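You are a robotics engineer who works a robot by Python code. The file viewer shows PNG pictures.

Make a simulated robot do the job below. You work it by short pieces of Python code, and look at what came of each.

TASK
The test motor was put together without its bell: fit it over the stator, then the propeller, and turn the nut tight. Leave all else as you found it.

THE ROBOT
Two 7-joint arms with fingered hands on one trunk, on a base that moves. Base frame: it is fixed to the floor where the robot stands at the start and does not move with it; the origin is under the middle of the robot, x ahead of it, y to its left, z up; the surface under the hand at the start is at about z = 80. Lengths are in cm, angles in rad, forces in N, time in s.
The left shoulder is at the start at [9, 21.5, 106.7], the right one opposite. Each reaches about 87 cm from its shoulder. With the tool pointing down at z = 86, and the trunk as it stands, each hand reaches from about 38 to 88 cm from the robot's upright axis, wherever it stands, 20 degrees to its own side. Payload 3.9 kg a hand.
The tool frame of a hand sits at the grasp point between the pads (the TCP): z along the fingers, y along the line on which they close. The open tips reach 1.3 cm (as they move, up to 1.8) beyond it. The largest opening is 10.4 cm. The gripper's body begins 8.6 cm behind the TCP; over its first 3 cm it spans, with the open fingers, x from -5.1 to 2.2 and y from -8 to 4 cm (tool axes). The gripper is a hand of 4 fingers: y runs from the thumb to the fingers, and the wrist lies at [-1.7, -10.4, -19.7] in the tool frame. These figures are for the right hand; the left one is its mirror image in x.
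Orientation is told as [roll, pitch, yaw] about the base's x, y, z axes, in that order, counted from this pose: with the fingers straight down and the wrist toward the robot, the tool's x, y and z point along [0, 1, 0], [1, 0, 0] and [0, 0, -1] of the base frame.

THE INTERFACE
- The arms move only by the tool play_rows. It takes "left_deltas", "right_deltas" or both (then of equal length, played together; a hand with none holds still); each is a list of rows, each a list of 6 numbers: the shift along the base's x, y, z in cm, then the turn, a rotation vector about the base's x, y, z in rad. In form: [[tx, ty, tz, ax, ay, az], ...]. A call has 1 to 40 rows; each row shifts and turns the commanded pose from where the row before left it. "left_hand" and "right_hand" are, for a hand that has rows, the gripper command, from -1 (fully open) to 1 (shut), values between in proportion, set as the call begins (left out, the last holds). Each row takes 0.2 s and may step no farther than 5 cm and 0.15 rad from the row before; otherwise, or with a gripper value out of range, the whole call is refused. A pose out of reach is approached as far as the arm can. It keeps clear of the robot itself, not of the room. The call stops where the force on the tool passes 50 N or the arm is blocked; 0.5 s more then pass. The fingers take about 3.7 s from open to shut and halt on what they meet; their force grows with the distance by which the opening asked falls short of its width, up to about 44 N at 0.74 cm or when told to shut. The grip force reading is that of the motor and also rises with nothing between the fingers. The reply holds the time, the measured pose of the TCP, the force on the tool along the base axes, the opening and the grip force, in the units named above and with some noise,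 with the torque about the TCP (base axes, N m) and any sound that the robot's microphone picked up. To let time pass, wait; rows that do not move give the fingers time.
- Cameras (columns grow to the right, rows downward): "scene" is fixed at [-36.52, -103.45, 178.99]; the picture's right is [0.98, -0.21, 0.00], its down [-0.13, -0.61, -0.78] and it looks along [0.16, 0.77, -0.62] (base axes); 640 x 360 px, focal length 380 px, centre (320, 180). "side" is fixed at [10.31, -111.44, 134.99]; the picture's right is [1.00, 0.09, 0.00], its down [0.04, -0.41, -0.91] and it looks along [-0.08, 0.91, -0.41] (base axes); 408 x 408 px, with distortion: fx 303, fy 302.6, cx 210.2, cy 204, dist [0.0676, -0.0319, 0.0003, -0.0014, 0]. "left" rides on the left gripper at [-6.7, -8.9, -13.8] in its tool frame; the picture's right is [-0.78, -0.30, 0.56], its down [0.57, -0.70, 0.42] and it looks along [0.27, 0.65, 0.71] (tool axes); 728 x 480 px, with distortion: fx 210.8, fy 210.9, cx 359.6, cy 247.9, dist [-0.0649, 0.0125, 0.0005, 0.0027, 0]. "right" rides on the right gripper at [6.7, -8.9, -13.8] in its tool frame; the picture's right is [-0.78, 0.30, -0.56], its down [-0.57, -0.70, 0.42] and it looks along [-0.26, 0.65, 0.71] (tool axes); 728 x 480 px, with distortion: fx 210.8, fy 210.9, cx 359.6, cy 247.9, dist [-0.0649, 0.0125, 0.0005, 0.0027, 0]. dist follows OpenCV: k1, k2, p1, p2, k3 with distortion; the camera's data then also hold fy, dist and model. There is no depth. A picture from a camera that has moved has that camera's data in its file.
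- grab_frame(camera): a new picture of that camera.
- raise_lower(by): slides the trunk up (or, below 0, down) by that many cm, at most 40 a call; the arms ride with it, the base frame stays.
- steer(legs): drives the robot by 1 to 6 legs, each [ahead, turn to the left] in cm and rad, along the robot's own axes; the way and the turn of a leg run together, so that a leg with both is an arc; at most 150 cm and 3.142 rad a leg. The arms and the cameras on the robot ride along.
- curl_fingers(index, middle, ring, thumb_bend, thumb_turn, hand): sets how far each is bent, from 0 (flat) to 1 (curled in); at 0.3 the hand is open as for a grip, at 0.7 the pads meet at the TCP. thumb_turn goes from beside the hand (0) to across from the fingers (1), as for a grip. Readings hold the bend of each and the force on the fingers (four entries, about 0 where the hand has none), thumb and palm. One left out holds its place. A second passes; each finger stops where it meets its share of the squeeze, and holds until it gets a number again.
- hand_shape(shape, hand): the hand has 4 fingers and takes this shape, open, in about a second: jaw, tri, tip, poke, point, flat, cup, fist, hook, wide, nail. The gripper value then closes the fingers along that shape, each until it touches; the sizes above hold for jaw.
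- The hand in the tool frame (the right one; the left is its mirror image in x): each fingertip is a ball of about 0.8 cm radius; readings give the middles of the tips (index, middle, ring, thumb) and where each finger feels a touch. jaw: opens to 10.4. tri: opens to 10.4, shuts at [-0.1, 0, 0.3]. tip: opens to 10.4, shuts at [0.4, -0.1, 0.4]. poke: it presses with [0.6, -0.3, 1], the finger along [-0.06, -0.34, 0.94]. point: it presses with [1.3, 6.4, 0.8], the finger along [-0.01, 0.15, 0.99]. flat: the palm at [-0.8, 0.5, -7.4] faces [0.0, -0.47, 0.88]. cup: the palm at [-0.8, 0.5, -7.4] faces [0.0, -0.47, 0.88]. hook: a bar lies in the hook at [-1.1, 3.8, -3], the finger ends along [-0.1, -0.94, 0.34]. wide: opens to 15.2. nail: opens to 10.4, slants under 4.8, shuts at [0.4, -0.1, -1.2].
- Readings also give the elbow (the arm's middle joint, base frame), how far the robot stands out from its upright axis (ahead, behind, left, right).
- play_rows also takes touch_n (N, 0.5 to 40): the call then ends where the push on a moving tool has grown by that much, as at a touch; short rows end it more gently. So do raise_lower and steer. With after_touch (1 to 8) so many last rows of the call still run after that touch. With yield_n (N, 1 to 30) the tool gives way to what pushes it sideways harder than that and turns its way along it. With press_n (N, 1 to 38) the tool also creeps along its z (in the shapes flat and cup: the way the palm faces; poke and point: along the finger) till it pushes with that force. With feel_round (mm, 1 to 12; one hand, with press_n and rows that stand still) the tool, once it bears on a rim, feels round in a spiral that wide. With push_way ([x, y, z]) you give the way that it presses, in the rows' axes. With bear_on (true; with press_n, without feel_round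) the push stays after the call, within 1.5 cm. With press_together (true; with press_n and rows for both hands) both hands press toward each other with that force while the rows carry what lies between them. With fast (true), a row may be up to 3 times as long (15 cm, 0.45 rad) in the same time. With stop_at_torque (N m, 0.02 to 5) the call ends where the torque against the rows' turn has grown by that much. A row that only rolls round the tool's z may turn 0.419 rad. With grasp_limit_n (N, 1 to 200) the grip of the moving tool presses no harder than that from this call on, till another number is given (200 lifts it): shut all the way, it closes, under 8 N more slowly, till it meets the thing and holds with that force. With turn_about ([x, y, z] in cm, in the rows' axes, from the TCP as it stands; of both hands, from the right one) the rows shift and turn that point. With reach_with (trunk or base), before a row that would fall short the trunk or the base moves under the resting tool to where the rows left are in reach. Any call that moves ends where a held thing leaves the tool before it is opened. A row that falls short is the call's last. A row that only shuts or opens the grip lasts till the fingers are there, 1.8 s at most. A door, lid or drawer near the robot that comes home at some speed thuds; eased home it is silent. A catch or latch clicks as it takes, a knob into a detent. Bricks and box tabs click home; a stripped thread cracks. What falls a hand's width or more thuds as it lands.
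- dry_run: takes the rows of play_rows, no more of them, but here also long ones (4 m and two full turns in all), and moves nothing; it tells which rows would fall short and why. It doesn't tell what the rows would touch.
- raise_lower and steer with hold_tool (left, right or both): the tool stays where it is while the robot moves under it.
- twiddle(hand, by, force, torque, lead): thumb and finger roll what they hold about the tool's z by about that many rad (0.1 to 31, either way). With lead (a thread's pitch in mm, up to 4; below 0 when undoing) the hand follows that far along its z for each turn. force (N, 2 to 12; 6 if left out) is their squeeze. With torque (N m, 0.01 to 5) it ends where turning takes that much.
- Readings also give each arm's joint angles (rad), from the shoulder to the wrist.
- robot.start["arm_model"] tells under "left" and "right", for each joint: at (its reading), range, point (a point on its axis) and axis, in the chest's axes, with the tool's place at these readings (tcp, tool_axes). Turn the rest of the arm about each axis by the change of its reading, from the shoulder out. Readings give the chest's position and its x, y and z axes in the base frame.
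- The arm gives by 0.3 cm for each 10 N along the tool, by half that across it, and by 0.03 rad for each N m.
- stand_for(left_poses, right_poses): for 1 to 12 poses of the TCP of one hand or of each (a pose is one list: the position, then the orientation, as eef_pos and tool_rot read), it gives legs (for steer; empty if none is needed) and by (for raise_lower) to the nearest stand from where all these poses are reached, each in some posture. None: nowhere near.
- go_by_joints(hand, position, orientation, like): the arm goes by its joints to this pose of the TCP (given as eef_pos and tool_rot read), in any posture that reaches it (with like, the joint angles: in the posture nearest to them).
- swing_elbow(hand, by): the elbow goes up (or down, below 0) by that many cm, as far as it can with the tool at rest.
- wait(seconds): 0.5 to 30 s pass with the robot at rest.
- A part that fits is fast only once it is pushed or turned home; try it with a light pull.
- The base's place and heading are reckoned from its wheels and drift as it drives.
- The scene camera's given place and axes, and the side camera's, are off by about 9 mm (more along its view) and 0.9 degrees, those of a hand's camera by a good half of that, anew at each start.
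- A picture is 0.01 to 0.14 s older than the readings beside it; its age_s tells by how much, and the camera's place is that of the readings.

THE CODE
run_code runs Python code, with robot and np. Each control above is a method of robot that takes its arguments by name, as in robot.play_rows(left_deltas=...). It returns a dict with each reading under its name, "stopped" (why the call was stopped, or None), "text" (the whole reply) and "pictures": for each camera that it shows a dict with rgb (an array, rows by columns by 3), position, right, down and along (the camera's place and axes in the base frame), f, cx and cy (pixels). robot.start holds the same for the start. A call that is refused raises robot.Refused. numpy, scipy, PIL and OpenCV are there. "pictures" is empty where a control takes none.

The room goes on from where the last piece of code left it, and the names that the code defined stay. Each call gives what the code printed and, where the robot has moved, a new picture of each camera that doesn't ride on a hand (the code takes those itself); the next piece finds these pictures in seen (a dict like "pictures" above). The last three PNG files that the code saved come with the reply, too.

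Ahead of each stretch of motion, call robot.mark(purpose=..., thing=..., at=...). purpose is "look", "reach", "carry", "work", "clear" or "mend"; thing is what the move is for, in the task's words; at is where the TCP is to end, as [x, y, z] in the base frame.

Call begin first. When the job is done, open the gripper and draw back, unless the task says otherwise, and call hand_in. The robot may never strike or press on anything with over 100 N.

Request:
begin()

```text
The code runs in /workdir/runs/start0.
t: 0.0
left_eef_pos: [50.86, -3.65, 109.67]
left_tool_rot: [0.001, 0.0, 0.0]
left_wrist_force: [0.7, 0.8, 0.3]
left_moment: [0.0, 0.03, 0.01]
left_gripper_width: 10.35
left_gripper_force: 0.0
left_shape: jaw
left_bend: [0.3, 0.3, 0.3, 0.3, 0.98]
left_finger forces: [0.0, 0.0, 0.0, 0.0, 0.0, 0.0]
left_fingertips: [[-1.22, 5.81, 0.26], [1.06, 6.01, 0.45], [3.45, 6.01, 0.0], [-0.01, -5.97, 0.16]]
left_joint angles: [1.852, 0.792, -1.0, 1.559, -1.789, 1.733, -2.018]
left_elbow: [34.14, 30.18, 118.33]
right_eef_pos: [36.18, -48.69, 100.31]
right_tool_rot: [-0.001, 0.0, -0.001]
right_wrist_force: [-0.5, 0.5, 0.0]
right_moment: [0.02, 0.02, -0.02]
right_gripper_width: 10.35
right_gripper_force: 0.0
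right_shape: jaw
right_bend: [0.3, 0.3, 0.3, 0.3, 0.98]
right_finger forces: [0.0, 0.1, 0.1, 0.0, 0.0, 0.1]
right_fingertips: [[1.2, 5.91, 0.32], [-1.12, 6.01, 0.42], [-3.45, 5.92, -0.01], [0.05, -6.0, 0.12]]
right_joint angles: [-0.415, 1.134, 1.112, 2.271, 1.511, -1.703, 0.234]
right_elbow: [0.07, -49.06, 95.24]
trunk travel left (down, up): [-49.4, 44.6]
robot x, y, heading: [0.0, 0.03, 0.002]
stands out: [58.7, 23.5, 37.0, 55.4]
chest position: [0.1, 0.06, 104.08]
chest axes: [[1.0, 0.0, -0.0001], [0.0, 1.0, 0.0001], [0.0001, -0.0001, 1.0]]
at 0 s; pictures: scene, side
```

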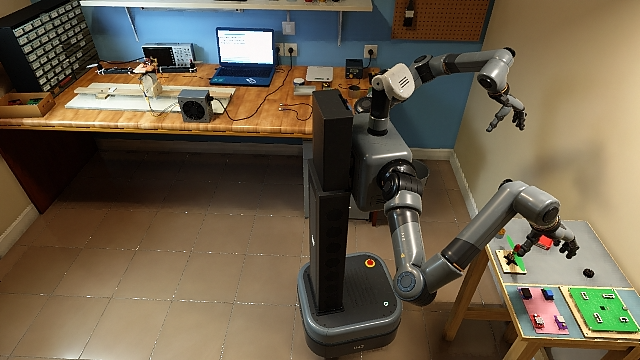

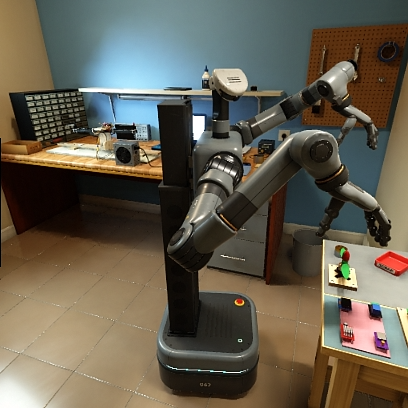

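```python
from PIL import Image
import cv2
def save(rgb,name,scale=1,crop=None):
    im=Image.fromarray(rgb)
    if crop: im=im.crop(crop)
    if scale!=1: im=im.resize((int(im.width*scale),int(im.height*scale)),Image.LANCZOS)
    im.save(name)
P={}
for c in ['scene','side','left','right']:
    r=robot.grab_frame(camera=c)
    P[c]=r['pictures'][c]
    print(c,{k:v for k,v in P[c].items() if k!='rgb'})
save(P['left']['rgb'],'l.png',2)
save(P['right']['rgb'],'r.png',2)
save(P['scene']['rgb'],'s.png',6,(470,200,640,360))
print(robot.start.keys())
print(robot.start['arm_model'])
```

```text
scene {'position': array([ -36.52, -103.45,  178.99]), 'right': array([ 0.9783, -0.2071,  0.    ]), 'down': array([-0.1286, -0.6075, -0.7838]), 'along': array([ 0.1623,  0.7668, -0.621 ]), 'f': 379.8, 'cx': 320.0, 'cy': 180.0, 'age_s': 0.033}
side {'position': array([  10.31, -111.44,  134.99]), 'right': array([0.9963, 0.0861, 0.    ]), 'down': array([ 0.0352, -0.4073, -0.9126]), 'along': array([-0.0786,  0.9092, -0.4088]), 'f': 303.0, 'cx': 210.2, 'cy': 204.0, 'fy': 302.6, 'dist': array([ 0.0676, -0.0319,  0.0003, -0.0014,  0.    ]), 'model': 'radial', 'age_s': 0.04}
left {'position': array([ 42.06, -10.47, 123.57]), 'right': array([-0.2967, -0.776 , -0.5567]), 'down': array([-0.7014,  0.5727, -0.4244]), 'along': array([ 0.6482,  0.2646, -0.7141]), 'f': 210.8, 'cx': 359.6, 'cy': 247.9, 'fy': 210.9, 'dist': array([-0.0649,  0.0125,  0.0005,  0.0027,  0.    ]), 'model': 'radial', 'age_s': 0.021}
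right {'position': array([ 27.29, -41.95, 114.16]), 'right': array([ 0.296 , -0.7761,  0.5568]), 'down': array([-0.7022, -0.572 , -0.4239]), 'along': array([ 0.6475, -0.2656, -0.7143]), 'f': 210.8, 'cx': 359.6, 'cy': 247.9, 'fy': 210.9, 'dist': array([-0.0649,  0.0125,  0.0005,  0.0027,  0.    ]), 'model': 'radial', 'age_s': 0.048}
dict_keys(['stopped', 'text', 't', 'left_eef_pos', 'left_tool_rot', 'left_wrist_force', 'left_moment', 'left_gripper_width', 'left_gripper_force', 'left_shape', 'left_bend', 'left_finger forces', 'left_fingertips', 'left_joint angles', 'left_elbow', 'right_eef_pos', 'right_tool_rot', 'right_wrist_force', 'right_moment', 'right_gripper_width', 'right_gripper_force', 'right_shape', 'right_bend', 'right_finger forces', 'right_fingertips', 'right_joint angles', 'right_elbow', 'trunk travel left (down, up)', 'robot x, y, heading', 'stands out', 'chest position', 'chest axes', 'pictures', 'arm_model'])
{'left': {'at': [1.85127, 0.79308, -1.00095, 1.55893, -1.78896, 1.73329, -2.01795], 'range': [[-1.15192, 2.96706], [-0.40143, 2.56563], [-2.56563, 2.56563], [0.03491, 2.51327], [-2.86234, 2.86234], [-2.00713, 2.00713], [-3.00197, 3.00197]], 'point': [[6.99, 15.37, 0.01], [8.96, 21.55, 2.51], [16.3, 24.84, 5.75], [34.13, 29.87, 14.43], [39.3, 21.33, 19.74], [40.51, -1.95, 25.35], [43.83, -1.95, 20.95]], 'axis': [[0.0, -0.9554, -0.2954], [-0.277, -0.2838, 0.918], [-0.8464, -0.3801, -0.3729], [0.4786, -0.236, -0.8457], [-0.2436, 0.8897, -0.3861], [0.72, 0.4326, 0.5427], [-0.6019, 0.0, 0.7986]], 'slides': [False, False, False, False, False, False, False], 'tcp': [50.96, -3.63, 5.69], 'tool_axes': [[-0.0002, 1.0, -0.0001], [1.0, 0.0002, 0.0001], [0.0001, -0.0001, -1.0]]}, 'right': {'at': [-0.41574, 1.13446, 1.11108, 2.27015, 1.51093, -1.70362, 0.23353], 'range':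 [[-1.15192, 2.96706], [-0.40143, 2.56563], [-2.56563, 2.56563], [0.03491, 2.51327], [-2.86234, 2.86234], [-2.00713, 2.00713], [-3.00197, 3.00197]], 'point': [[6.99, -15.34, 0.01], [6.16, -22.24, 0.18], [3.8, -29.95, -3.01], [0.32, -49.29, -8.71], [8.53, -49.68, -0.94], [25.66, -50.35, 15.82], [28.97, -50.35, 11.43]], 'axis': [[0.0, -0.9553, 0.2957], [-0.9149, 0.1194, 0.3857], [-0.2712, -0.8895, -0.3678], [-0.6871, -0.0887, 0.7211], [0.6904, 0.2295, 0.6861], [0.1848, -0.9728, 0.1395], [0.6019, -0.0002, -0.7986]], 'slides': [False, False, False, False, False, False, False], 'tcp': [36.11, -48.67, -3.83], 'tool_axes': [[0.0, 1.0, -0.0002], [1.0, 0.0, 0.0], [0.0, -0.0002, -1.0]]}}
at 0 s; pictures: l.png, r.png, s.png
```

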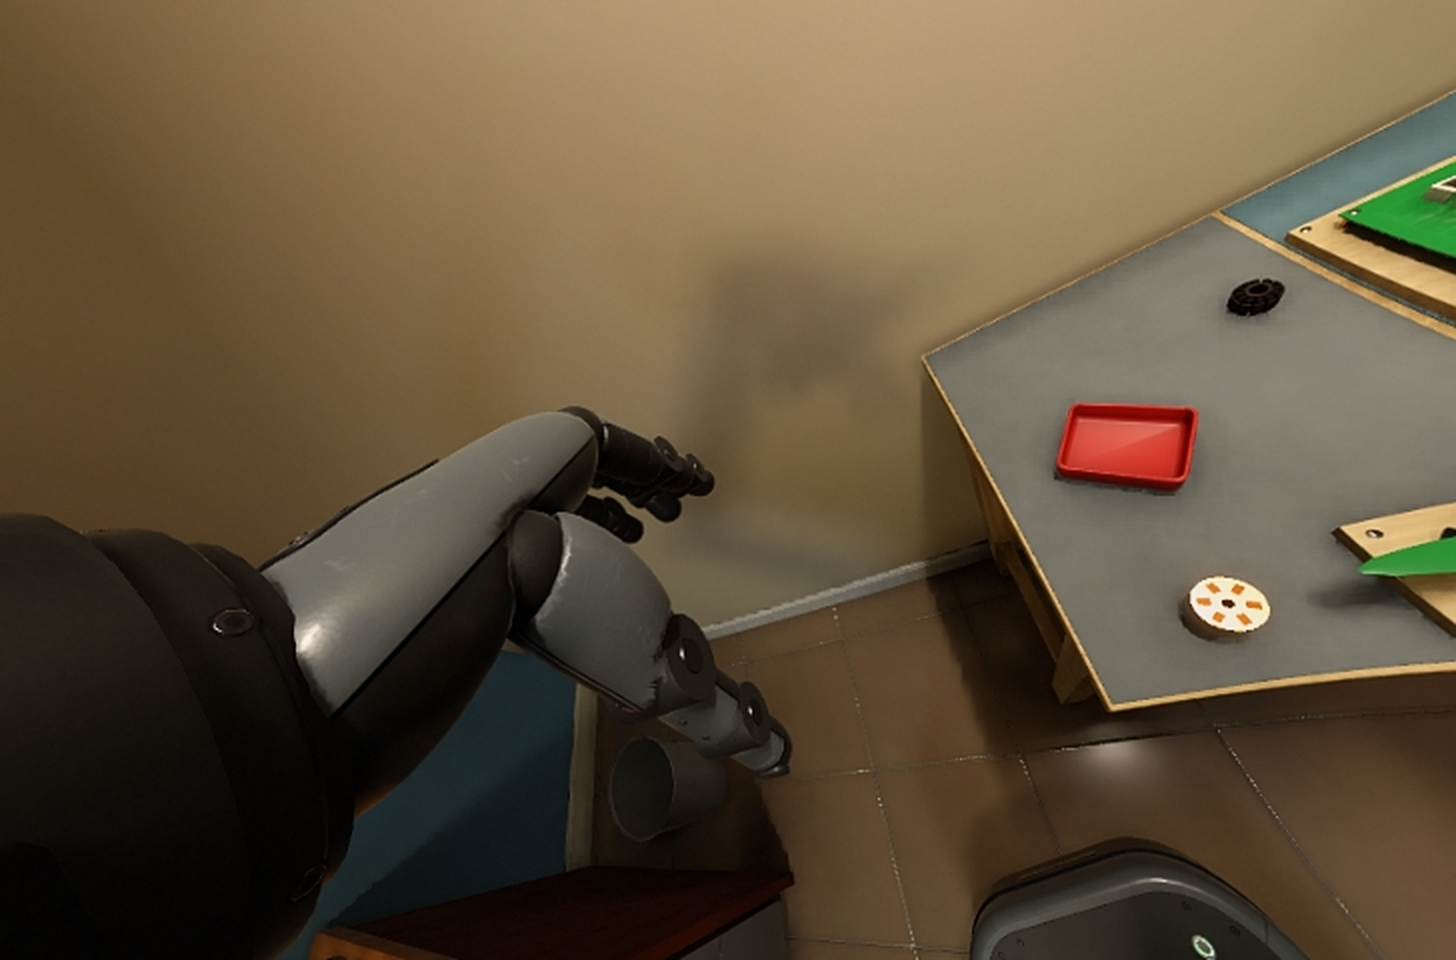

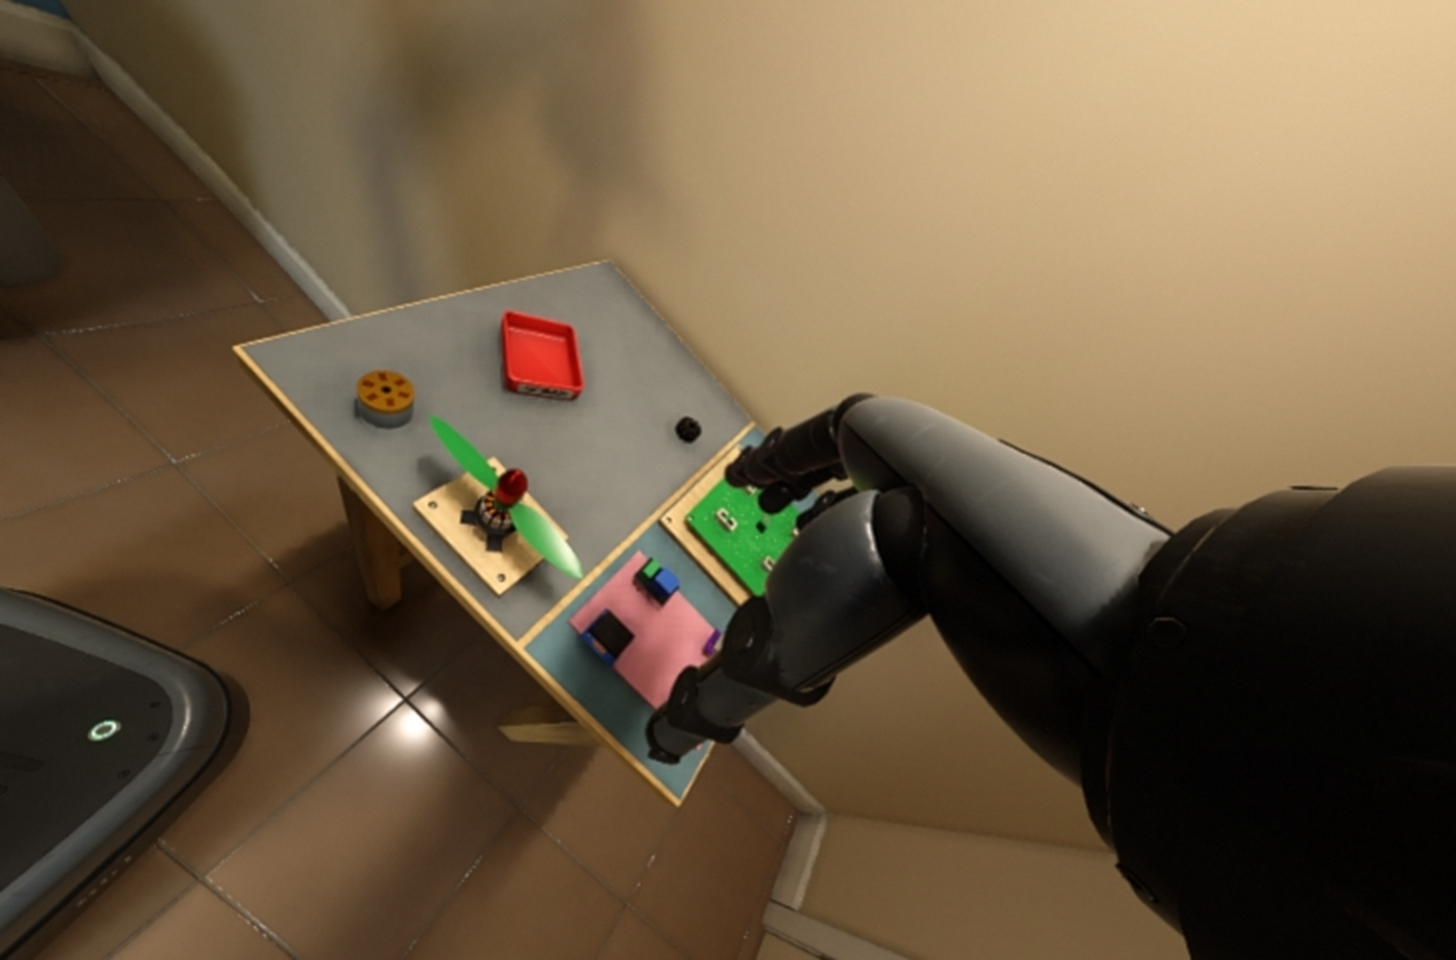

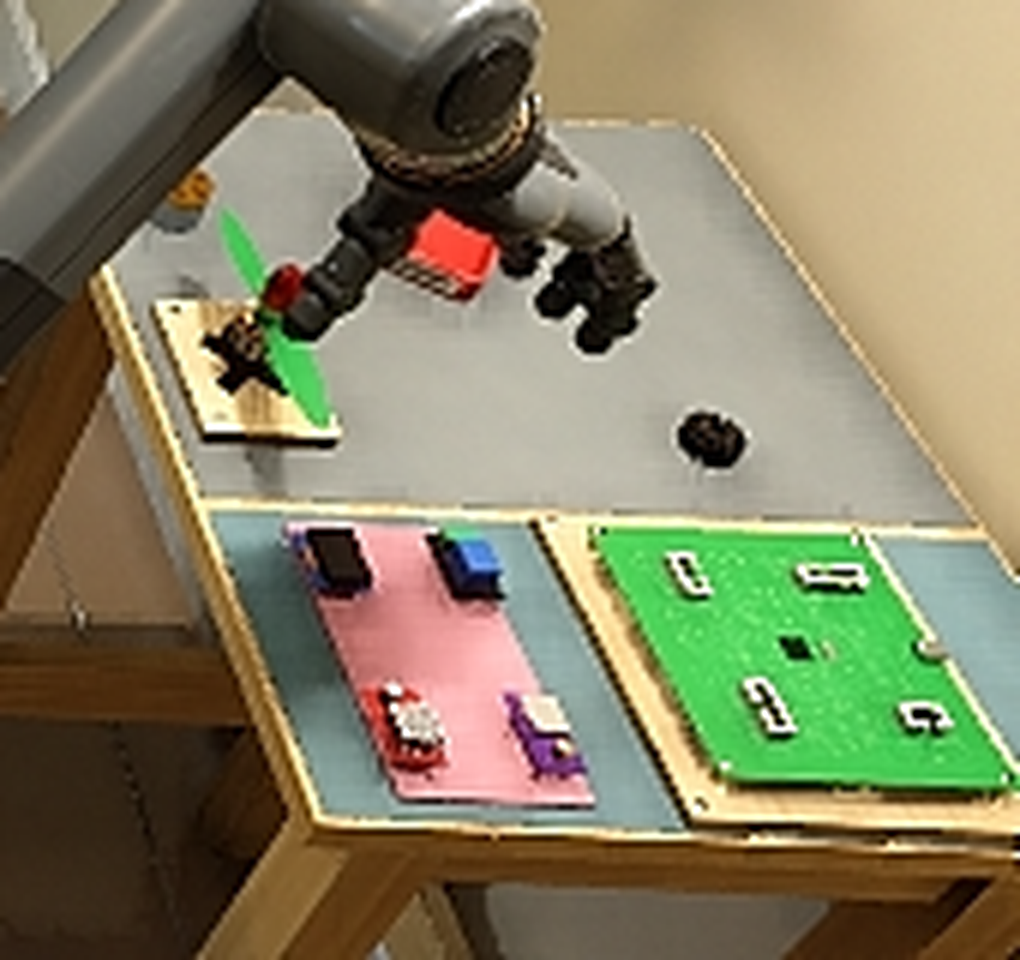

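```python
save(P['right']['rgb'],'r.png',8,(160,140,310,310))
save(P['side']['rgb'],'s.png',10,(315,230,408,310))
save(P['left']['rgb'],'l.png',6,(510,120,728,340))
```

```text
at 0 s; pictures: r.png, s.png, l.png
```

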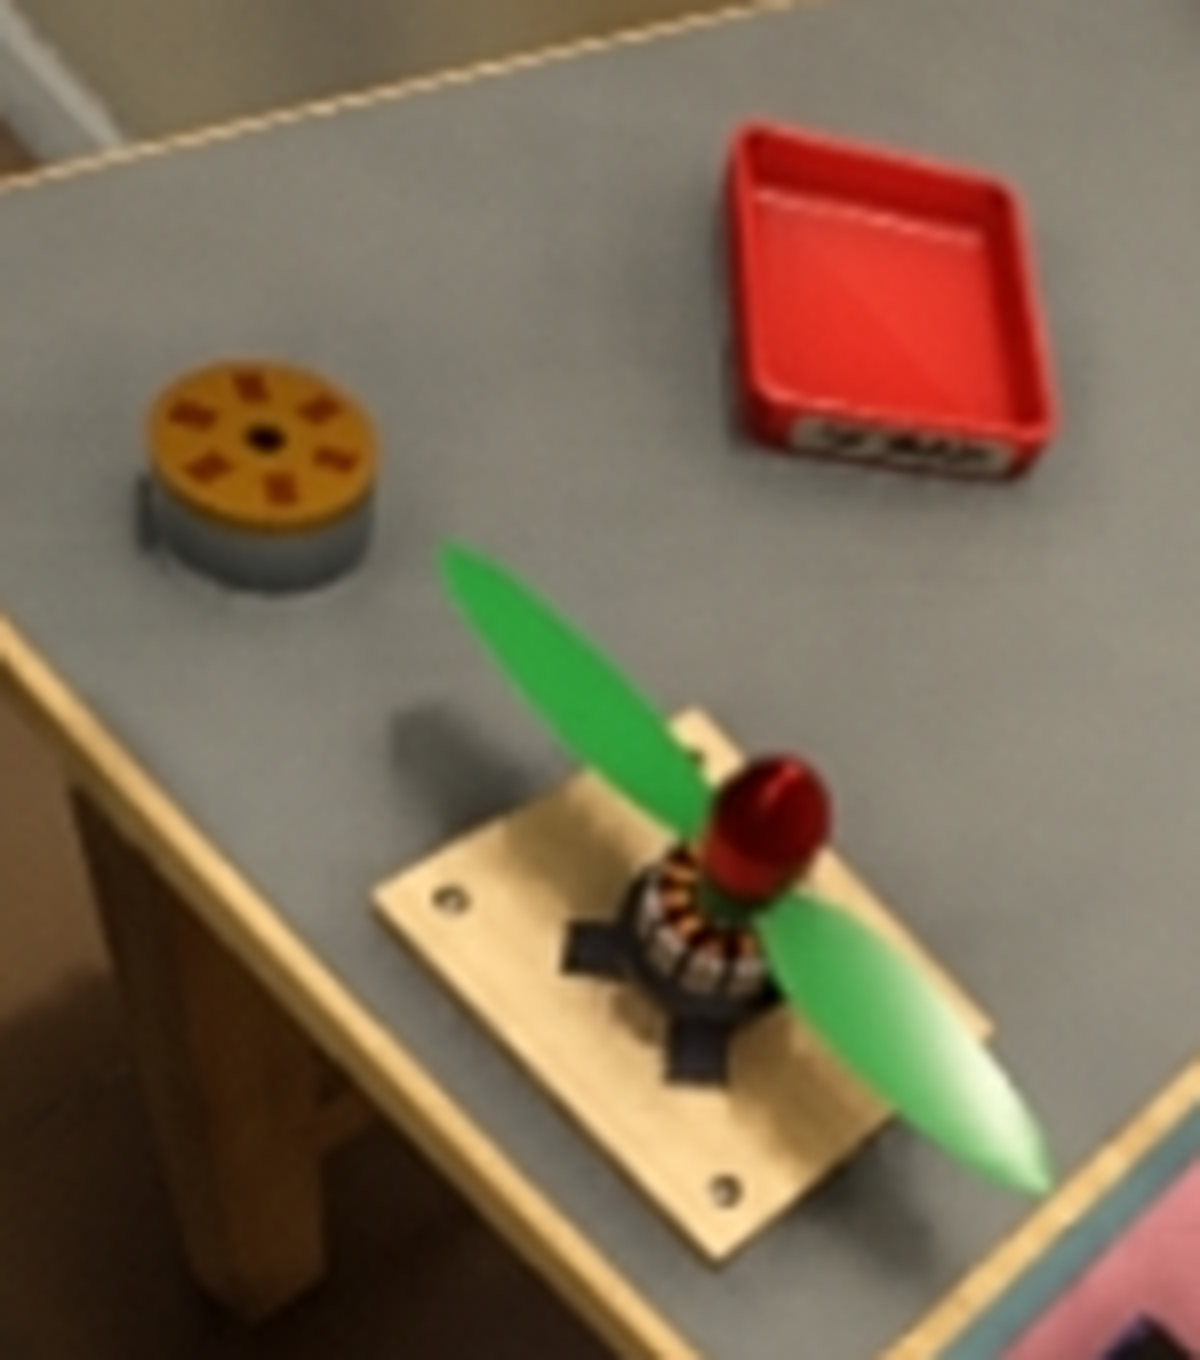

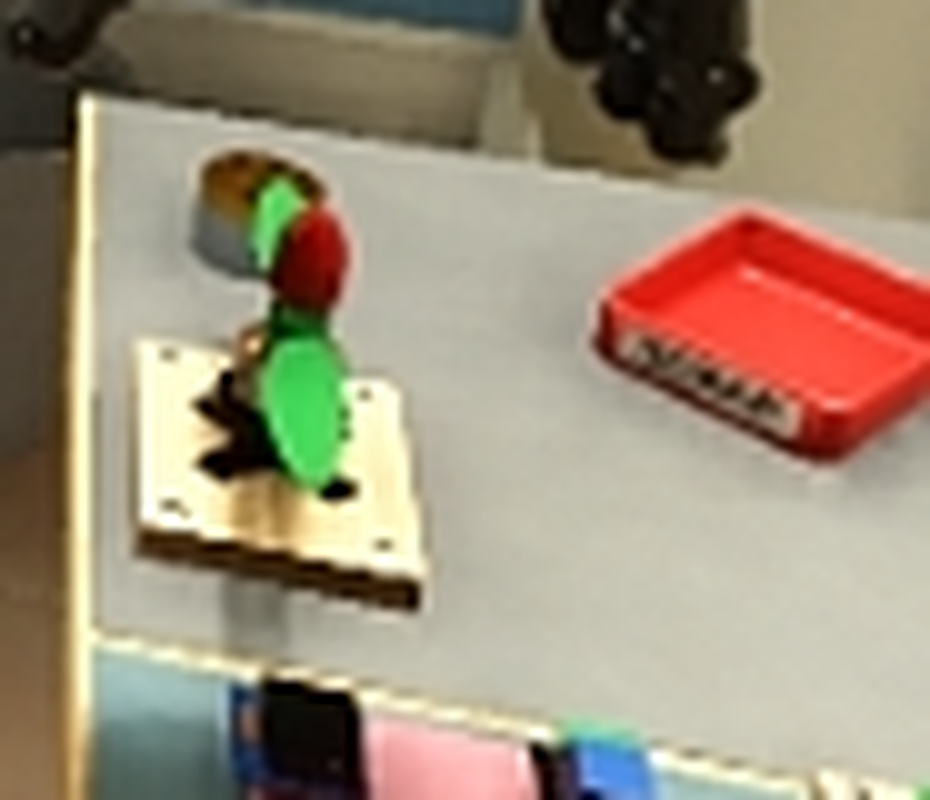

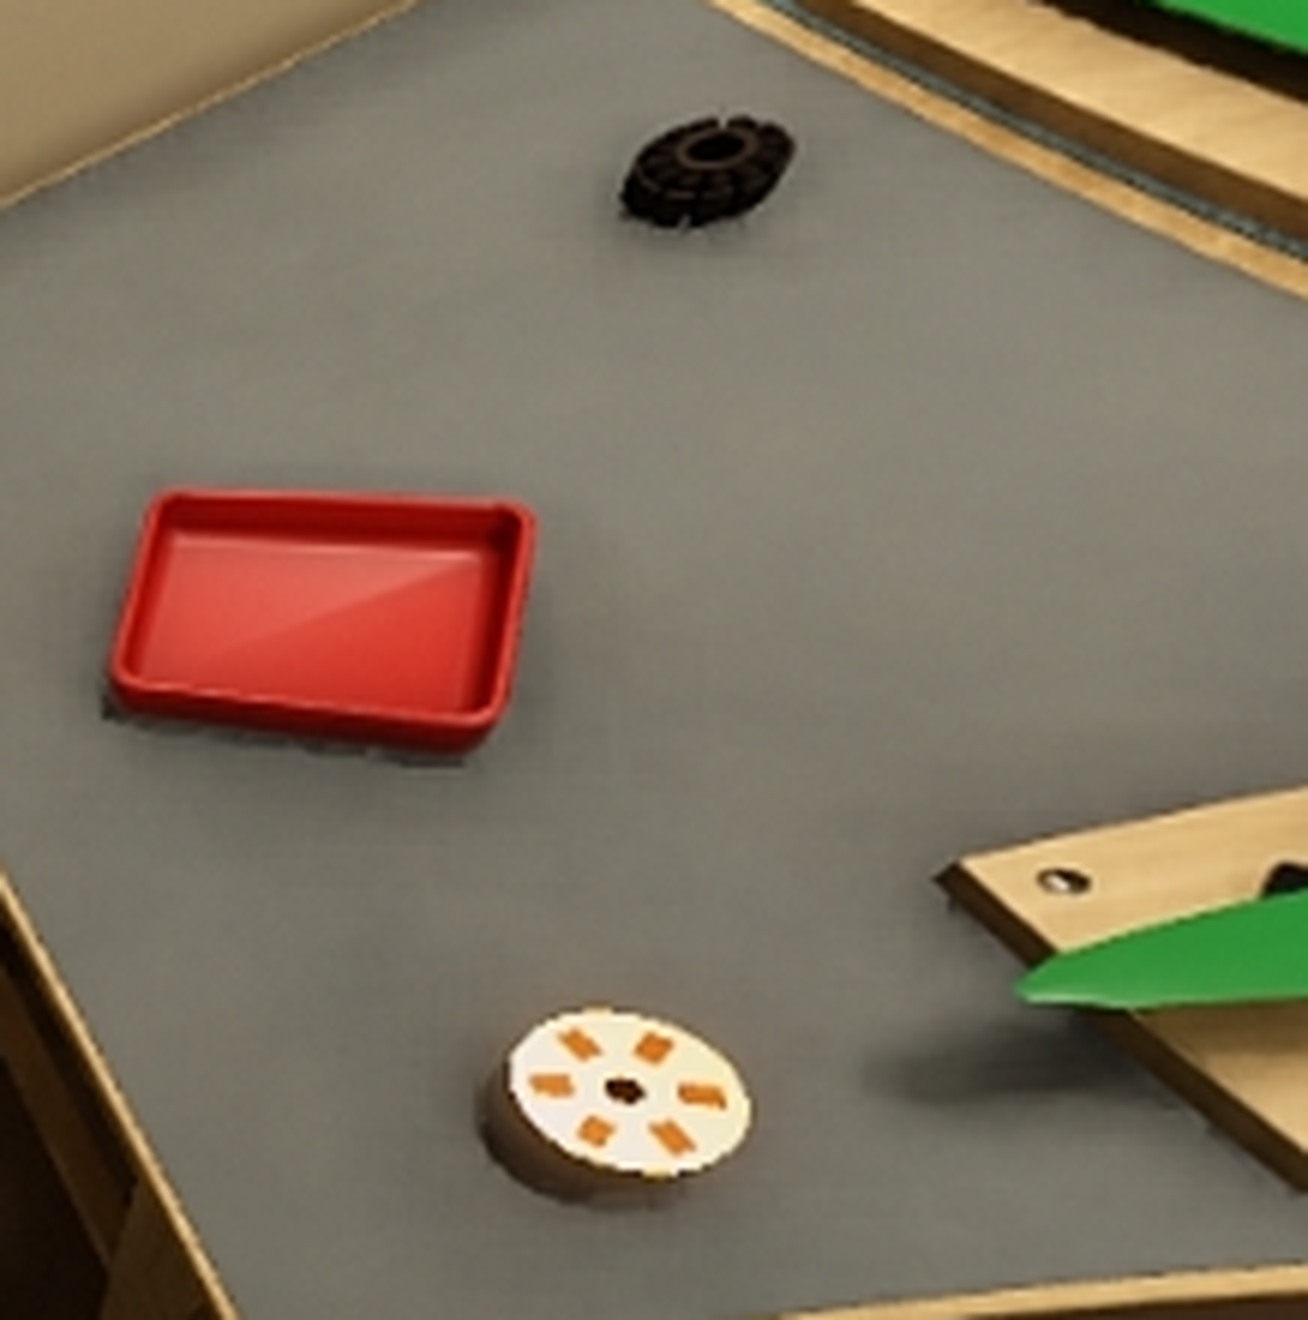

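```python
from scipy.spatial.transform import Rotation as Rot
from scipy.optimize import least_squares
def Kd(p):
    K=np.array([[p['f'],0,p['cx']],[0,p.get('fy',p['f']),p['cy']],[0,0,1.]])
    return K,np.array(p.get('dist',np.zeros(5)),float)
def Rc(p): return np.array([p['right'],p['down'],p['along']])
def ray(p,uv):
    K,d=Kd(p)
    n=cv2.undistortPointsIter(np.array([[uv]],float),K,d,None,None,(3,100,1e-9))[0,0]
    v=Rc(p).T@np.array([n[0],n[1],1]); return np.array(p['position'],float),v/np.linalg.norm(v)
def proj(p,X):
    K,d=Kd(p); X=np.atleast_2d(np.array(X,float))
    Y=(X-p['position'])@Rc(p).T
    return cv2.projectPoints(Y,np.zeros(3),np.zeros(3),K,d)[0][:,0]
def onz(p,uv,z):
    o,v=ray(p,uv); return o+v*(z-o[2])/v[2]
def tri(obs):
    A=np.zeros((3,3));b=np.zeros(3)
    for p,uv in obs:
        o,v=ray(p,uv);M=np.eye(3)-np.outer(v,v);A+=M;b+=M@o
    X=np.linalg.solve(A,b)
    return X.round(2),[ (proj(p,X)[0]-uv).round(1) for p,uv in obs]
np.set_printoptions(precision=3,suppress=True)
R_=lambda x,y:(160+x/8,140+y/8)
S_=lambda x,y:(315+x/10,230+y/10)
L_=lambda x,y:(510+x/6,120+y/6)
C_=lambda x,y:(470+x/6,200+y/6)
pr,pl,ps,pc=P['right'],P['left'],P['side'],P['scene']
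print('bell hole',tri([(pr,R_(265,438)),(pl,L_(624,1090))]), tri([(pr,R_(265,438)),(pl,L_(624,1090)),(ps,S_(258,184))]))
print('prop tip',tri([(pr,R_(443,543)),(pl,L_(1016,992))]),tri([(pr,R_(443,543)),(pl,L_(1016,992)),(pc,C_(222,210))]))
print('prop tip2',tri([(pr,R_(1048,1192)),(ps,S_(315,490)),(pc,C_(324,428))]))
print('board corner',tri([(pr,R_(695,705)),(pl,L_(958,860)),(ps,S_(398,382))]))
print('board corner2',tri([(pr,R_(372,893)),(pc,C_(156,301)),(ps,S_(138,340))]))
print('board corner3',tri([(pr,R_(718,1260)),(pc,C_(205,431)),(ps,S_(140,524))]))
print('board corner4',tri([(pr,R_(993,1028)),(pc,C_(340,432)),(ps,S_(427,578))]))
print('nut top',tri([(pr,R_(790,768)),(pc,C_(291,266)),(ps,S_(320,207))]))
print('table corner',tri([(pr,(235/2,347/2)),(pl,(1112/2,711/2)),(ps,S_(82,93))]))
print('table corner',tri([(pr,(611/2,261/2)),(pl,(922/2,357/2)),(pc,C_(700,124))]))
print('old stator',tri([(pr,(688/2,427/2)),(pl,L_(716,150)),(pc,C_(712,432))]))
for a,b in [((745,125),(160,492)),((1012,182),(535,508)),((1052,432),(495,722)),((755,395),(112,685))]:
    print('tray',onz(pr,R_(*a),82),onz(pl,L_(*b),82))
```

```text
bell hole (array([ 44.36, -26.06,  82.56]), [array([-2.9,  0.8]), array([-0.8, -2.9])]) (array([ 44.27, -26.02,  82.76]), [array([-3.6,  0.1]), array([ 0.1, -2.6]), array([0.3, 0.3])])
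prop tip (array([ 43.03, -30.66,  85.46]), [array([-2.7,  0.9]), array([-1.1, -3.1])]) (array([ 42.92, -30.51,  85.74]), [array([-4.2, -0.5]), array([ 0.2, -2.3]), array([0.6, 0.6])])
prop tip2 (array([ 39.12, -45.27,  85.91]), [array([-1.3, -0.7]), array([-0.8, -0.8]), array([1.2, 1. ])])
board corner (array([ 45.56, -34.54,  81.52]), [array([-2.1, -0.3]), array([-0.1, -3.1]), array([-0.6,  0.4])])
board corner2 (array([ 38.89, -32.8 ,  81.55]), [array([-2.5, -0.5]), array([1. , 0.9]), array([-0.2, -0.4])])
board corner3 (array([ 36.58, -41.35,  81.45]), [array([-2.1, -0.3]), array([1.4, 0.9]), array([-0.7, -0.5])])
board corner4 (array([ 43.25, -43.09,  81.7 ]), [array([-1.3, -0.8]), array([1.4, 1.1]), array([-1.1, -0.8])])
nut top (array([ 40.96, -37.99,  89.68]), [array([-2.6, -0.2]), array([1.4, 0.8]), array([-0.5, -0.4])])
table corner (array([ 41.75, -16.25,  80.09]), [array([-5.8, -0.3]), array([-0.2, -3.1]), array([0.3, 0.3])])
table corner (array([ 79.89, -26.55,  80.58]), [array([-3. , -2.4]), array([ 0.9, -1.6]), array([1. , 1.5])])
old stator (array([ 62.03, -47.07,  82.05]), [array([-0.7, -0.9]), array([1.5, 0.4]), array([0.8, 0.4])])
tray [ 59.304 -26.195  82.   ] [ 62.725 -30.913  82.   ]
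tray [ 63.591 -31.233  82.   ] [ 56.313 -36.147  82.   ]
tray [ 57.217 -36.354  82.   ] [ 52.172 -30.988  82.   ]
tray [ 52.741 -31.167  82.   ] [ 58.369 -25.599  82.   ]
at 0 s; pictures: none, as the robot has not moved
```

```python
R0=np.array([[0,1,0],[1,0,0],[0,0,-1.]]).T
def Rtool(rpy): return Rot.from_euler('xyz',rpy).as_matrix()@R0
def snap(c,n=6):
    rs=[robot.grab_frame(camera=c) for i in range(n)]
    ps=[r['pictures'][c] for r in rs]
    p=dict(ps[0]); p['img']=np.mean([q['rgb'].astype(np.float32) for q in ps],0); p['rgb']=p['img'].round().astype(np.uint8)
    for k in ['position','right','down','along']: p[k]=np.mean([q[k] for q in ps],0)
    p['cam']=c; p['r']=rs[-1]
    return p
def view(p,X,half=4,N=800,up=(0,0,1),gamma=1.0):
    # virtual pinhole looking at X, +-half cm
    X=np.array(X,float); a=X-p['position']; D=np.linalg.norm(a); a/=D
    r=np.cross(a,up); r/=np.linalg.norm(r); d=np.cross(a,r)
    f=N/2/half*D
    u,v=np.meshgrid(np.arange(N),np.arange(N))
    dirs=((u-N/2)/f)[...,None]*r+((v-N/2)/f)[...,None]*d+a
    Y=dirs@Rc(p).T; x=Y[...,0]/Y[...,2]; y=Y[...,1]/Y[...,2]
    K,k=Kd(p); r2=x*x+y*y; s=1+k[0]*r2+k[1]*r2**2+k[4]*r2**3
    xd=x*s+2*k[2]*x*y+k[3]*(r2+2*x*x); yd=y*s+k[2]*(r2+2*y*y)+2*k[3]*x*y
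    mx=(K[0,0]*xd+K[0,2]-0.5).astype(np.float32); my=(K[1,1]*yd+K[1,2]-0.5).astype(np.float32)
    im=cv2.remap(p.get('img',p['rgb'].astype(np.float32)),mx,my,cv2.INTER_CUBIC)
    im=(255*(np.clip(im,0,255)/255)**gamma).astype(np.uint8)
    return dict(rgb=im,position=np.array(p['position']),right=r,down=d,along=a,f=f,cx=N/2,cy=N/2)
A0={c:snap(c) for c in ['scene','side','left','right']}
print(A0['right']['r'].keys()); print(A0['right']['r']['text'])
print([A0[c]['position'] for c in A0])
v1=view(A0['right'],[41,-38,86],5);v2=view(A0['side'],[41,-38,86],6,600);v3=view(A0['scene'],[41,-38,86],6,600)
save(v1['rgb'],'a.png');save(np.hstack([v2['rgb'],v3['rgb']]),'b.png')
for yaw in [-0.3,-0.6,-0.9,-1.2]:
    print(yaw,robot.stand_for(left_poses=[[44.3,-26,81.5,0,0,yaw],[41,-38,84,0,0,yaw],[41,-38,92,0,0,yaw]],right_poses=[[41,-38,86,0,0,-0.25]])['text'])
```

```text
dict_keys(['stopped', 'text', 'taken', 'pictures'])
taken
[array([ -36.52, -103.45,  178.99]), array([  10.31, -111.44,  134.99]), array([ 42.06, -10.47, 123.57]), array([ 27.29, -41.95, 114.16])]
-0.3 legs: [[0.0, -1.571], [15.0, 0.0], [0.0, 1.571]]
by: 0.0
-0.6 legs: [[0.0, -1.571], [7.5, 0.0], [0.0, 1.571]]
by: 0.0
-0.9 legs: [[0.0, -1.571], [7.5, 0.0], [0.0, 1.571]]
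by: 0.0
-1.2 legs: [[0.0, -1.571], [7.5, 0.0], [0.0, 1.571]]
by: 0.0
at 0 s; pictures: scene, side, a.png, b.png
```

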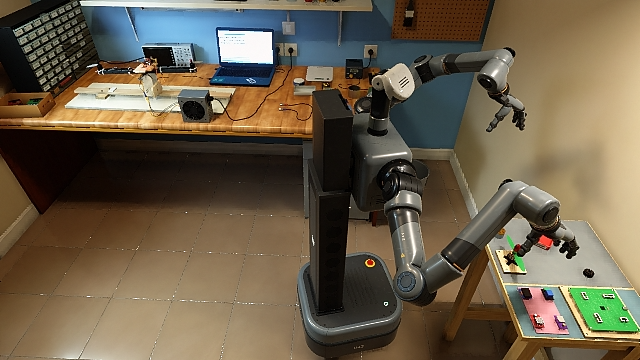

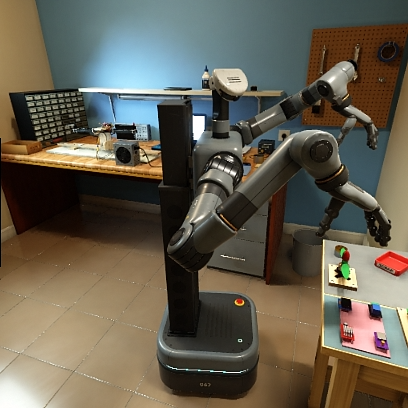

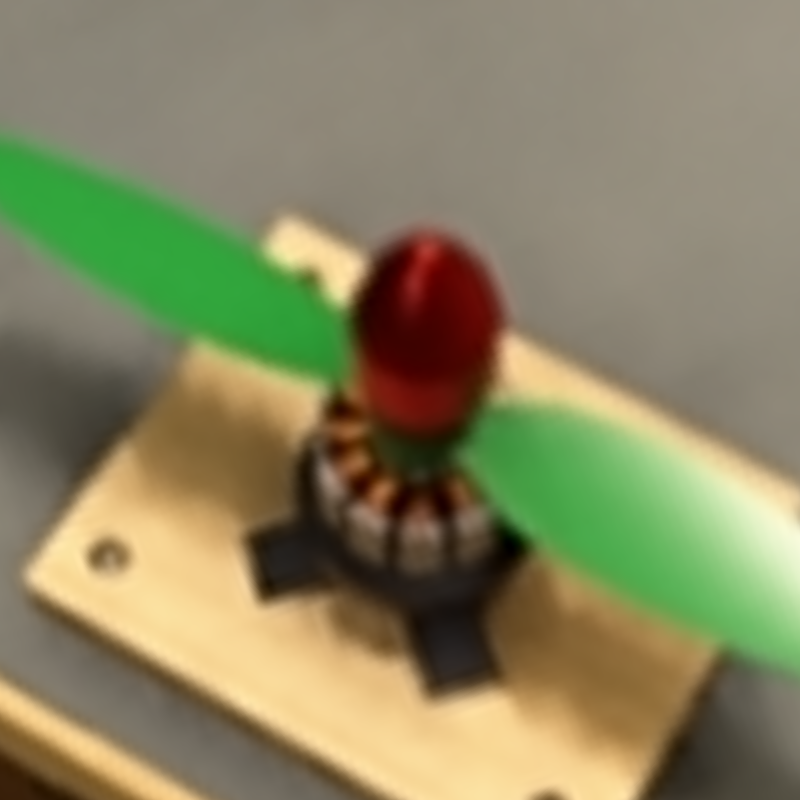

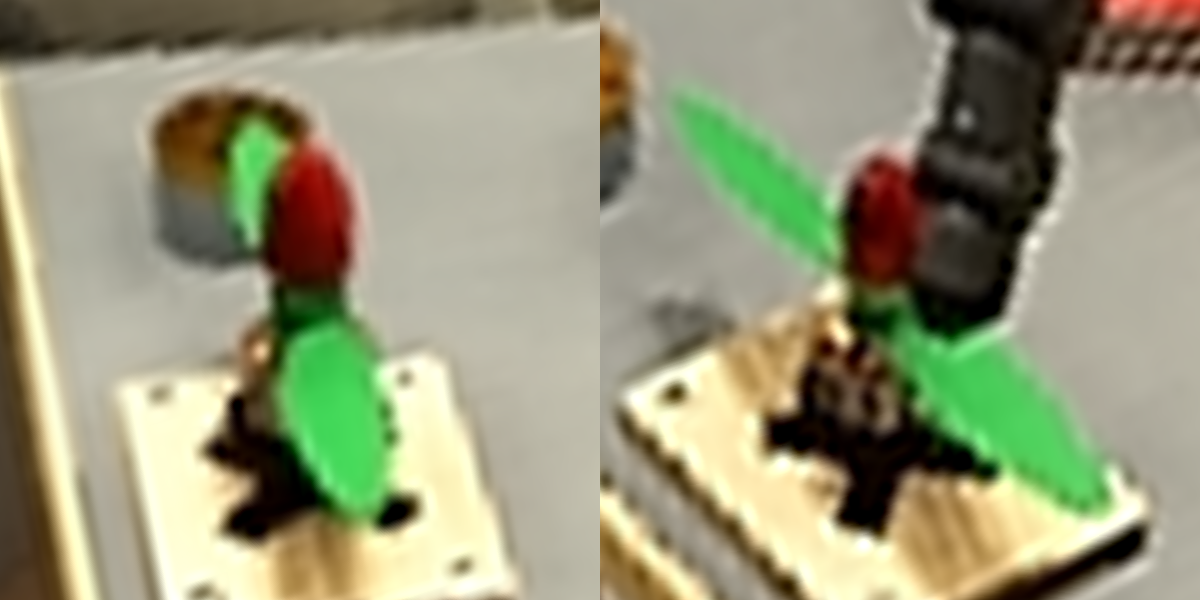

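```python
st=robot.start
def rows_between(p0,r0,p1,r1,n):
    dR=Rot.from_matrix(Rtool(r1)@Rtool(r0).T).as_rotvec()
    return [list((np.array(p1)-p0)/n)+list(dR/n)]*n
for yaw in [-0.5,-0.9,-1.3,-1.6]:
    p0=np.array(st['left_eef_pos']);r0=st['left_tool_rot']
    way=[[44.3,-26,90],[44.3,-26,81.8],[44.3,-26,92],[41,-38,92],[41,-38,84.5]]
    rows=[]
    for w in way:
        rows+=rows_between(p0,r0,w,[0,0,yaw],2);p0=np.array(w);r0=[0,0,yaw]
    print(yaw,robot.dry_run(left_deltas=rows)['text'])
for yaw in [-0.25,0.3]:
    p0=np.array(st['right_eef_pos']);r0=st['right_tool_rot']
    way=[[41,-38,94],[41,-38,86],[41,-38,94],[50,-42,81.5],[44.3,-26,90],[44.3,-26,81.8],[44.3,-26,92],[41,-38,92],[41,-38,84.5]]
    rows=[]
    for w in way:
        rows+=rows_between(p0,r0,w,[0,0,yaw],2);p0=np.array(w);r0=[0,0,yaw]
    print('R',yaw,robot.dry_run(right_deltas=rows)['text'])
```

```text
-0.5 left hand would fall short: row 8, 9, 10 (row 8: the arm would meet the robot's body; short by 3.6 cm and 0.0 rad; no clear posture reaches the last pose from here; it does with the tool turned by [-0.244, -0.07, 0.0] rad about the base axes; with reach_with the robot looks for a place from which the rows are in reach)
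left fingertips at the last pose, as now bent (base frame): [[45.7, -41.9, 84.3], [46.9, -39.9, 84.2], [48.1, -37.8, 84.6], [35.8, -35.1, 84.5]]
-0.9 left hand would fall short: row 8, 9, 10 (row 8: the arm would meet the robot's body; short by 0.8 cm and 0.0 rad; another posture of the arm reaches the last pose; with reach_with the robot looks for a place from which the rows are in reach)
left fingertips at the last pose, as now bent (base frame): [[43.8, -43.4, 84.3], [45.7, -42.0, 84.2], [47.6, -40.5, 84.6], [37.4, -33.3, 84.5]]
-1.3 left hand would fall short: row 2, 3, 4, 5, 6, 7, 8, 9, 10 (row 2: joint 7 at its end (1 is at the shoulder); short by 1.8 cm and 0.07 rad; another posture of the arm reaches the last pose; with reach_with the robot looks for a place from which the rows are in reach)
left fingertips at the last pose, as now bent (base frame): [[41.5, -44.0, 84.3], [43.8, -43.5, 84.2], [46.1, -42.9, 84.6], [39.5, -32.2, 84.5]]
-1.6 left hand would fall short: row 2, 3, 4, 5, 6, 7, 8, 9, 10 (row 2: joint 7 at its end (1 is at the shoulder); short by 8.0 cm and 0.419 rad; another posture of the arm reaches the last pose; with reach_with the robot looks for a place from which the rows are in reach)
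left fingertips at the last pose, as now bent (base frame): [[39.7, -43.9, 84.3], [42.0, -44.0, 84.2], [44.4, -44.1, 84.6], [41.3, -32.0, 84.5]]
R -0.25 right hand would fall short: row 2, 3, 4, 5, 6, 10, 11, 12, 13, 14, 15, 16, 17, 18 (row 2: joint 1, 4 at its end (1 is at the shoulder); short by 0.9 cm and 0.017 rad; another posture of the arm reaches the last pose; with reach_with the robot looks for a place from which the rows are in reach)
right fingertips at the last pose, as now bent (base frame): [[47.0, -38.3, 84.2], [46.5, -40.6, 84.1], [45.8, -42.9, 84.5], [35.1, -36.5, 84.4]]
R 0.3 every row is in reach
right fingertips at the last pose, as now bent (base frame): [[46.2, -35.1, 84.2], [47.0, -37.3, 84.1], [47.6, -39.6, 84.5], [35.2, -39.8, 84.4]]
at 0 s; pictures: scene, side
```

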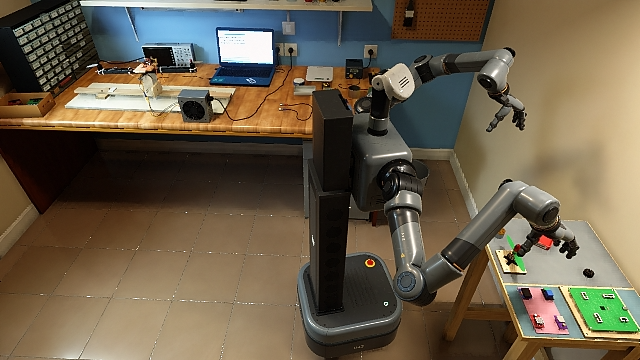

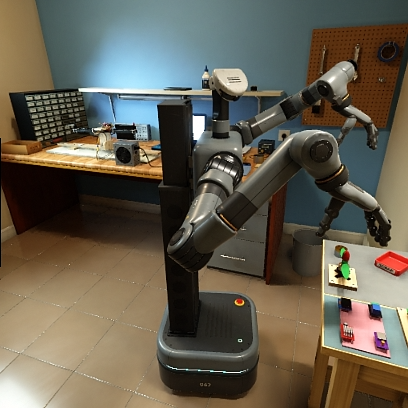

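```python
AM=robot.start['arm_model']
def fk(h,q):
    m=AM[h];T=np.eye(4);pts=[]
    for i in range(7):
        a=np.array(m['axis'][i]);p=np.array(m['point'][i]);pts.append((T@np.r_[p,1])[:3])
        R=Rot.from_rotvec(a/np.linalg.norm(a)*(q[i]-m['at'][i])).as_matrix()
        M=np.eye(4);M[:3,:3]=R;M[:3,3]=p-R@p;T=T@M
    return (T@np.r_[m['tcp'],1])[:3],T[:3,:3]@np.array(m['tool_axes']).T,pts
def ik(h,pos,rpy,head,bxy=(0,0),cz=104.08,q0=None):
    Rb=Rot.from_euler('z',head).as_matrix()
    p=Rb.T@(np.array(pos)-[bxy[0],bxy[1],cz]);R=Rb.T@Rtool(rpy)
    rg=np.array(AM[h]['range']);q0=np.array(AM[h]['at']) if q0 is None else q0
    def f(q):
        a,b,_=fk(h,q);return np.r_[a-p,30*Rot.from_matrix(b@R.T).as_rotvec(),0.2*(q-q0)]
    s=least_squares(f,q0,bounds=(rg[:,0],rg[:,1]))
    return s.x.round(2),np.abs(s.fun[:6]).max().round(2),np.minimum(s.x-rg[:,0],rg[:,1]-s.x).min().round(2),fk(h,s.x)[2][3].round(0)
for head in [-0.26,-0.4,-0.55]:
  for cz in [104,110]:
    print(head,cz)
    print('  R',ik('right',[41,-38,87],[0,0,-0.25],head,cz=cz))
    print('  R',ik('right',[41,-38,94],[0,0,-0.25],head,cz=cz))
    for y in [-0.7,-1.1]:
        print('  L',y,ik('left',[41,-38,84.5],[0,0,y],head,cz=cz))
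    print('  Lb',ik('left',[44.3,-26,82],[0,0,-0.9],head,cz=cz))
```

```text
-0.26 104
  R (array([-0.9 ,  2.02,  0.79,  2.38,  1.09, -0.85,  1.22]), np.float64(0.0), np.float64(0.13), array([ 12., -48.,  11.]))
  R (array([-0.71,  1.97,  0.86,  2.37,  1.36, -1.01,  1.06]), np.float64(0.0), np.float64(0.15), array([ 10., -49.,  11.]))
  L -0.7 (array([ 1.65,  0.15, -1.27,  1.22, -2.09,  1.22, -2.09]), np.float64(0.0), np.float64(0.55), array([37., 14.,  3.]))
  L -1.1 (array([ 1.56,  0.21, -1.22,  1.23, -1.95,  1.04, -2.59]), np.float64(0.0), np.float64(0.41), array([38., 16.,  1.]))
  Lb (array([ 1.45,  0.58, -1.27,  1.67, -2.06,  1.09, -2.3 ]), np.float64(0.0), np.float64(0.7), array([37., 28.,  1.]))
-0.26 110
  R (array([-1.15,  2.1 ,  0.81,  2.34,  0.81, -0.73,  1.41]), np.float64(0.01), np.float64(0.0), array([ 14., -48.,  11.]))
  R (array([-0.86,  2.01,  0.79,  2.39,  1.13, -0.87,  1.19]), np.float64(0.0), np.float64(0.13), array([ 11., -48.,  11.]))
  L -0.7 (array([ 1.57,  0.1 , -1.33,  1.2 , -2.17,  1.15, -2.05]), np.float64(0.0), np.float64(0.5), array([37., 13.,  0.]))
  L -1.1 (array([ 1.48,  0.18, -1.29,  1.2 , -2.01,  0.95, -2.57]), np.float64(0.0), np.float64(0.44), array([37., 16., -2.]))
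  Lb (array([ 1.39,  0.54, -1.35,  1.63, -2.16,  1.  , -2.26]), np.float64(0.0), np.float64(0.7), array([37., 27., -1.]))
-0.4 104
  R (array([-1.1 ,  2.27,  1.02,  2.26,  1.13, -0.78,  1.24]), np.float64(0.0), np.float64(0.05), array([ 18., -45.,  13.]))
  R (array([-0.9 ,  2.23,  1.05,  2.25,  1.41, -0.89,  1.08]), np.float64(0.0), np.float64(0.25), array([ 16., -45.,  15.]))
  L -0.7 (array([ 1.6 ,  0.34, -1.27,  1.38, -2.11,  1.28, -2.  ]), np.float64(0.0), np.float64(0.73), array([38., 19.,  3.]))
  L -1.1 (array([ 1.51,  0.41, -1.23,  1.39, -1.98,  1.07, -2.48]), np.float64(0.0), np.float64(0.52), array([38., 22.,  1.]))
  Lb (array([ 1.41,  0.78, -1.26,  1.8 , -2.08,  1.11, -2.22]), np.float64(0.0), np.float64(0.71), array([36., 33.,  2.]))
-0.4 110
  R (array([-1.15,  2.36,  0.87,  2.23,  0.87, -0.66,  1.45]), np.float64(0.01), np.float64(0.0), array([ 20., -44.,  13.]))
  R (array([-1.06,  2.26,  1.02,  2.27,  1.17, -0.79,  1.22]), np.float64(0.0), np.float64(0.09), array([ 18., -45.,  14.]))
  L -0.7 (array([ 1.52,  0.29, -1.34,  1.36, -2.2 ,  1.21, -1.95]), np.float64(0.0), np.float64(0.66), array([38., 19.,  0.]))
  L -1.1 (array([ 1.44,  0.38, -1.3 ,  1.37, -2.05,  0.98, -2.45]), np.float64(0.0), np.float64(0.55), array([38., 22., -1.]))
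  Lb (array([ 1.35,  0.74, -1.34,  1.77, -2.19,  1.03, -2.16]), np.float64(0.0), np.float64(0.67), array([36., 33., -1.]))
-0.55 104
  R (array([-1.15,  2.5 ,  1.13,  2.13,  1.19, -0.73,  1.22]), np.float64(0.0), np.float64(0.0), array([ 23., -41.,  14.]))
  R (array([-1.01,  2.46,  1.2 ,  2.11,  1.45, -0.83,  1.05]), np.float64(0.0), np.float64(0.1), array([ 21., -41.,  16.]))
  L -0.7 (array([ 1.54,  0.54, -1.27,  1.55, -2.13,  1.33, -1.91]), np.float64(0.0), np.float64(0.68), array([38., 26.,  3.]))
  L -1.1 (array([ 1.46,  0.63, -1.22,  1.56, -2.  ,  1.1 , -2.38]), np.float64(0.0), np.float64(0.62), array([37., 29.,  2.]))
  Lb (array([ 1.36,  1.  , -1.25,  1.94, -2.09,  1.13, -2.14]), np.float64(0.0), np.float64(0.57), array([33., 39.,  2.]))
-0.55 110
  R (array([-1.15,  2.57,  0.94,  2.13,  0.93, -0.58,  1.44]), np.float64(0.53), np.float64(0.0), array([ 24., -40.,  14.]))
  R (array([-1.15,  2.49,  1.16,  2.13,  1.22, -0.75,  1.19]), np.float64(0.0), np.float64(0.0), array([ 23., -41.,  14.]))
  L -0.7 (array([ 1.47,  0.5 , -1.33,  1.53, -2.22,  1.26, -1.86]), np.float64(0.0), np.float64(0.64), array([38., 25.,  0.]))
  L -1.1 (array([ 1.4 ,  0.6 , -1.3 ,  1.54, -2.09,  1.01, -2.34]), np.float64(0.0), np.float64(0.66), array([37., 28., -1.]))
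  Lb (array([ 1.29,  0.95, -1.33,  1.91, -2.22,  1.05, -2.07]), np.float64(0.0), np.float64(0.6), array([33., 38.,  0.]))
at 0 s; pictures: none, as the robot has not moved
```

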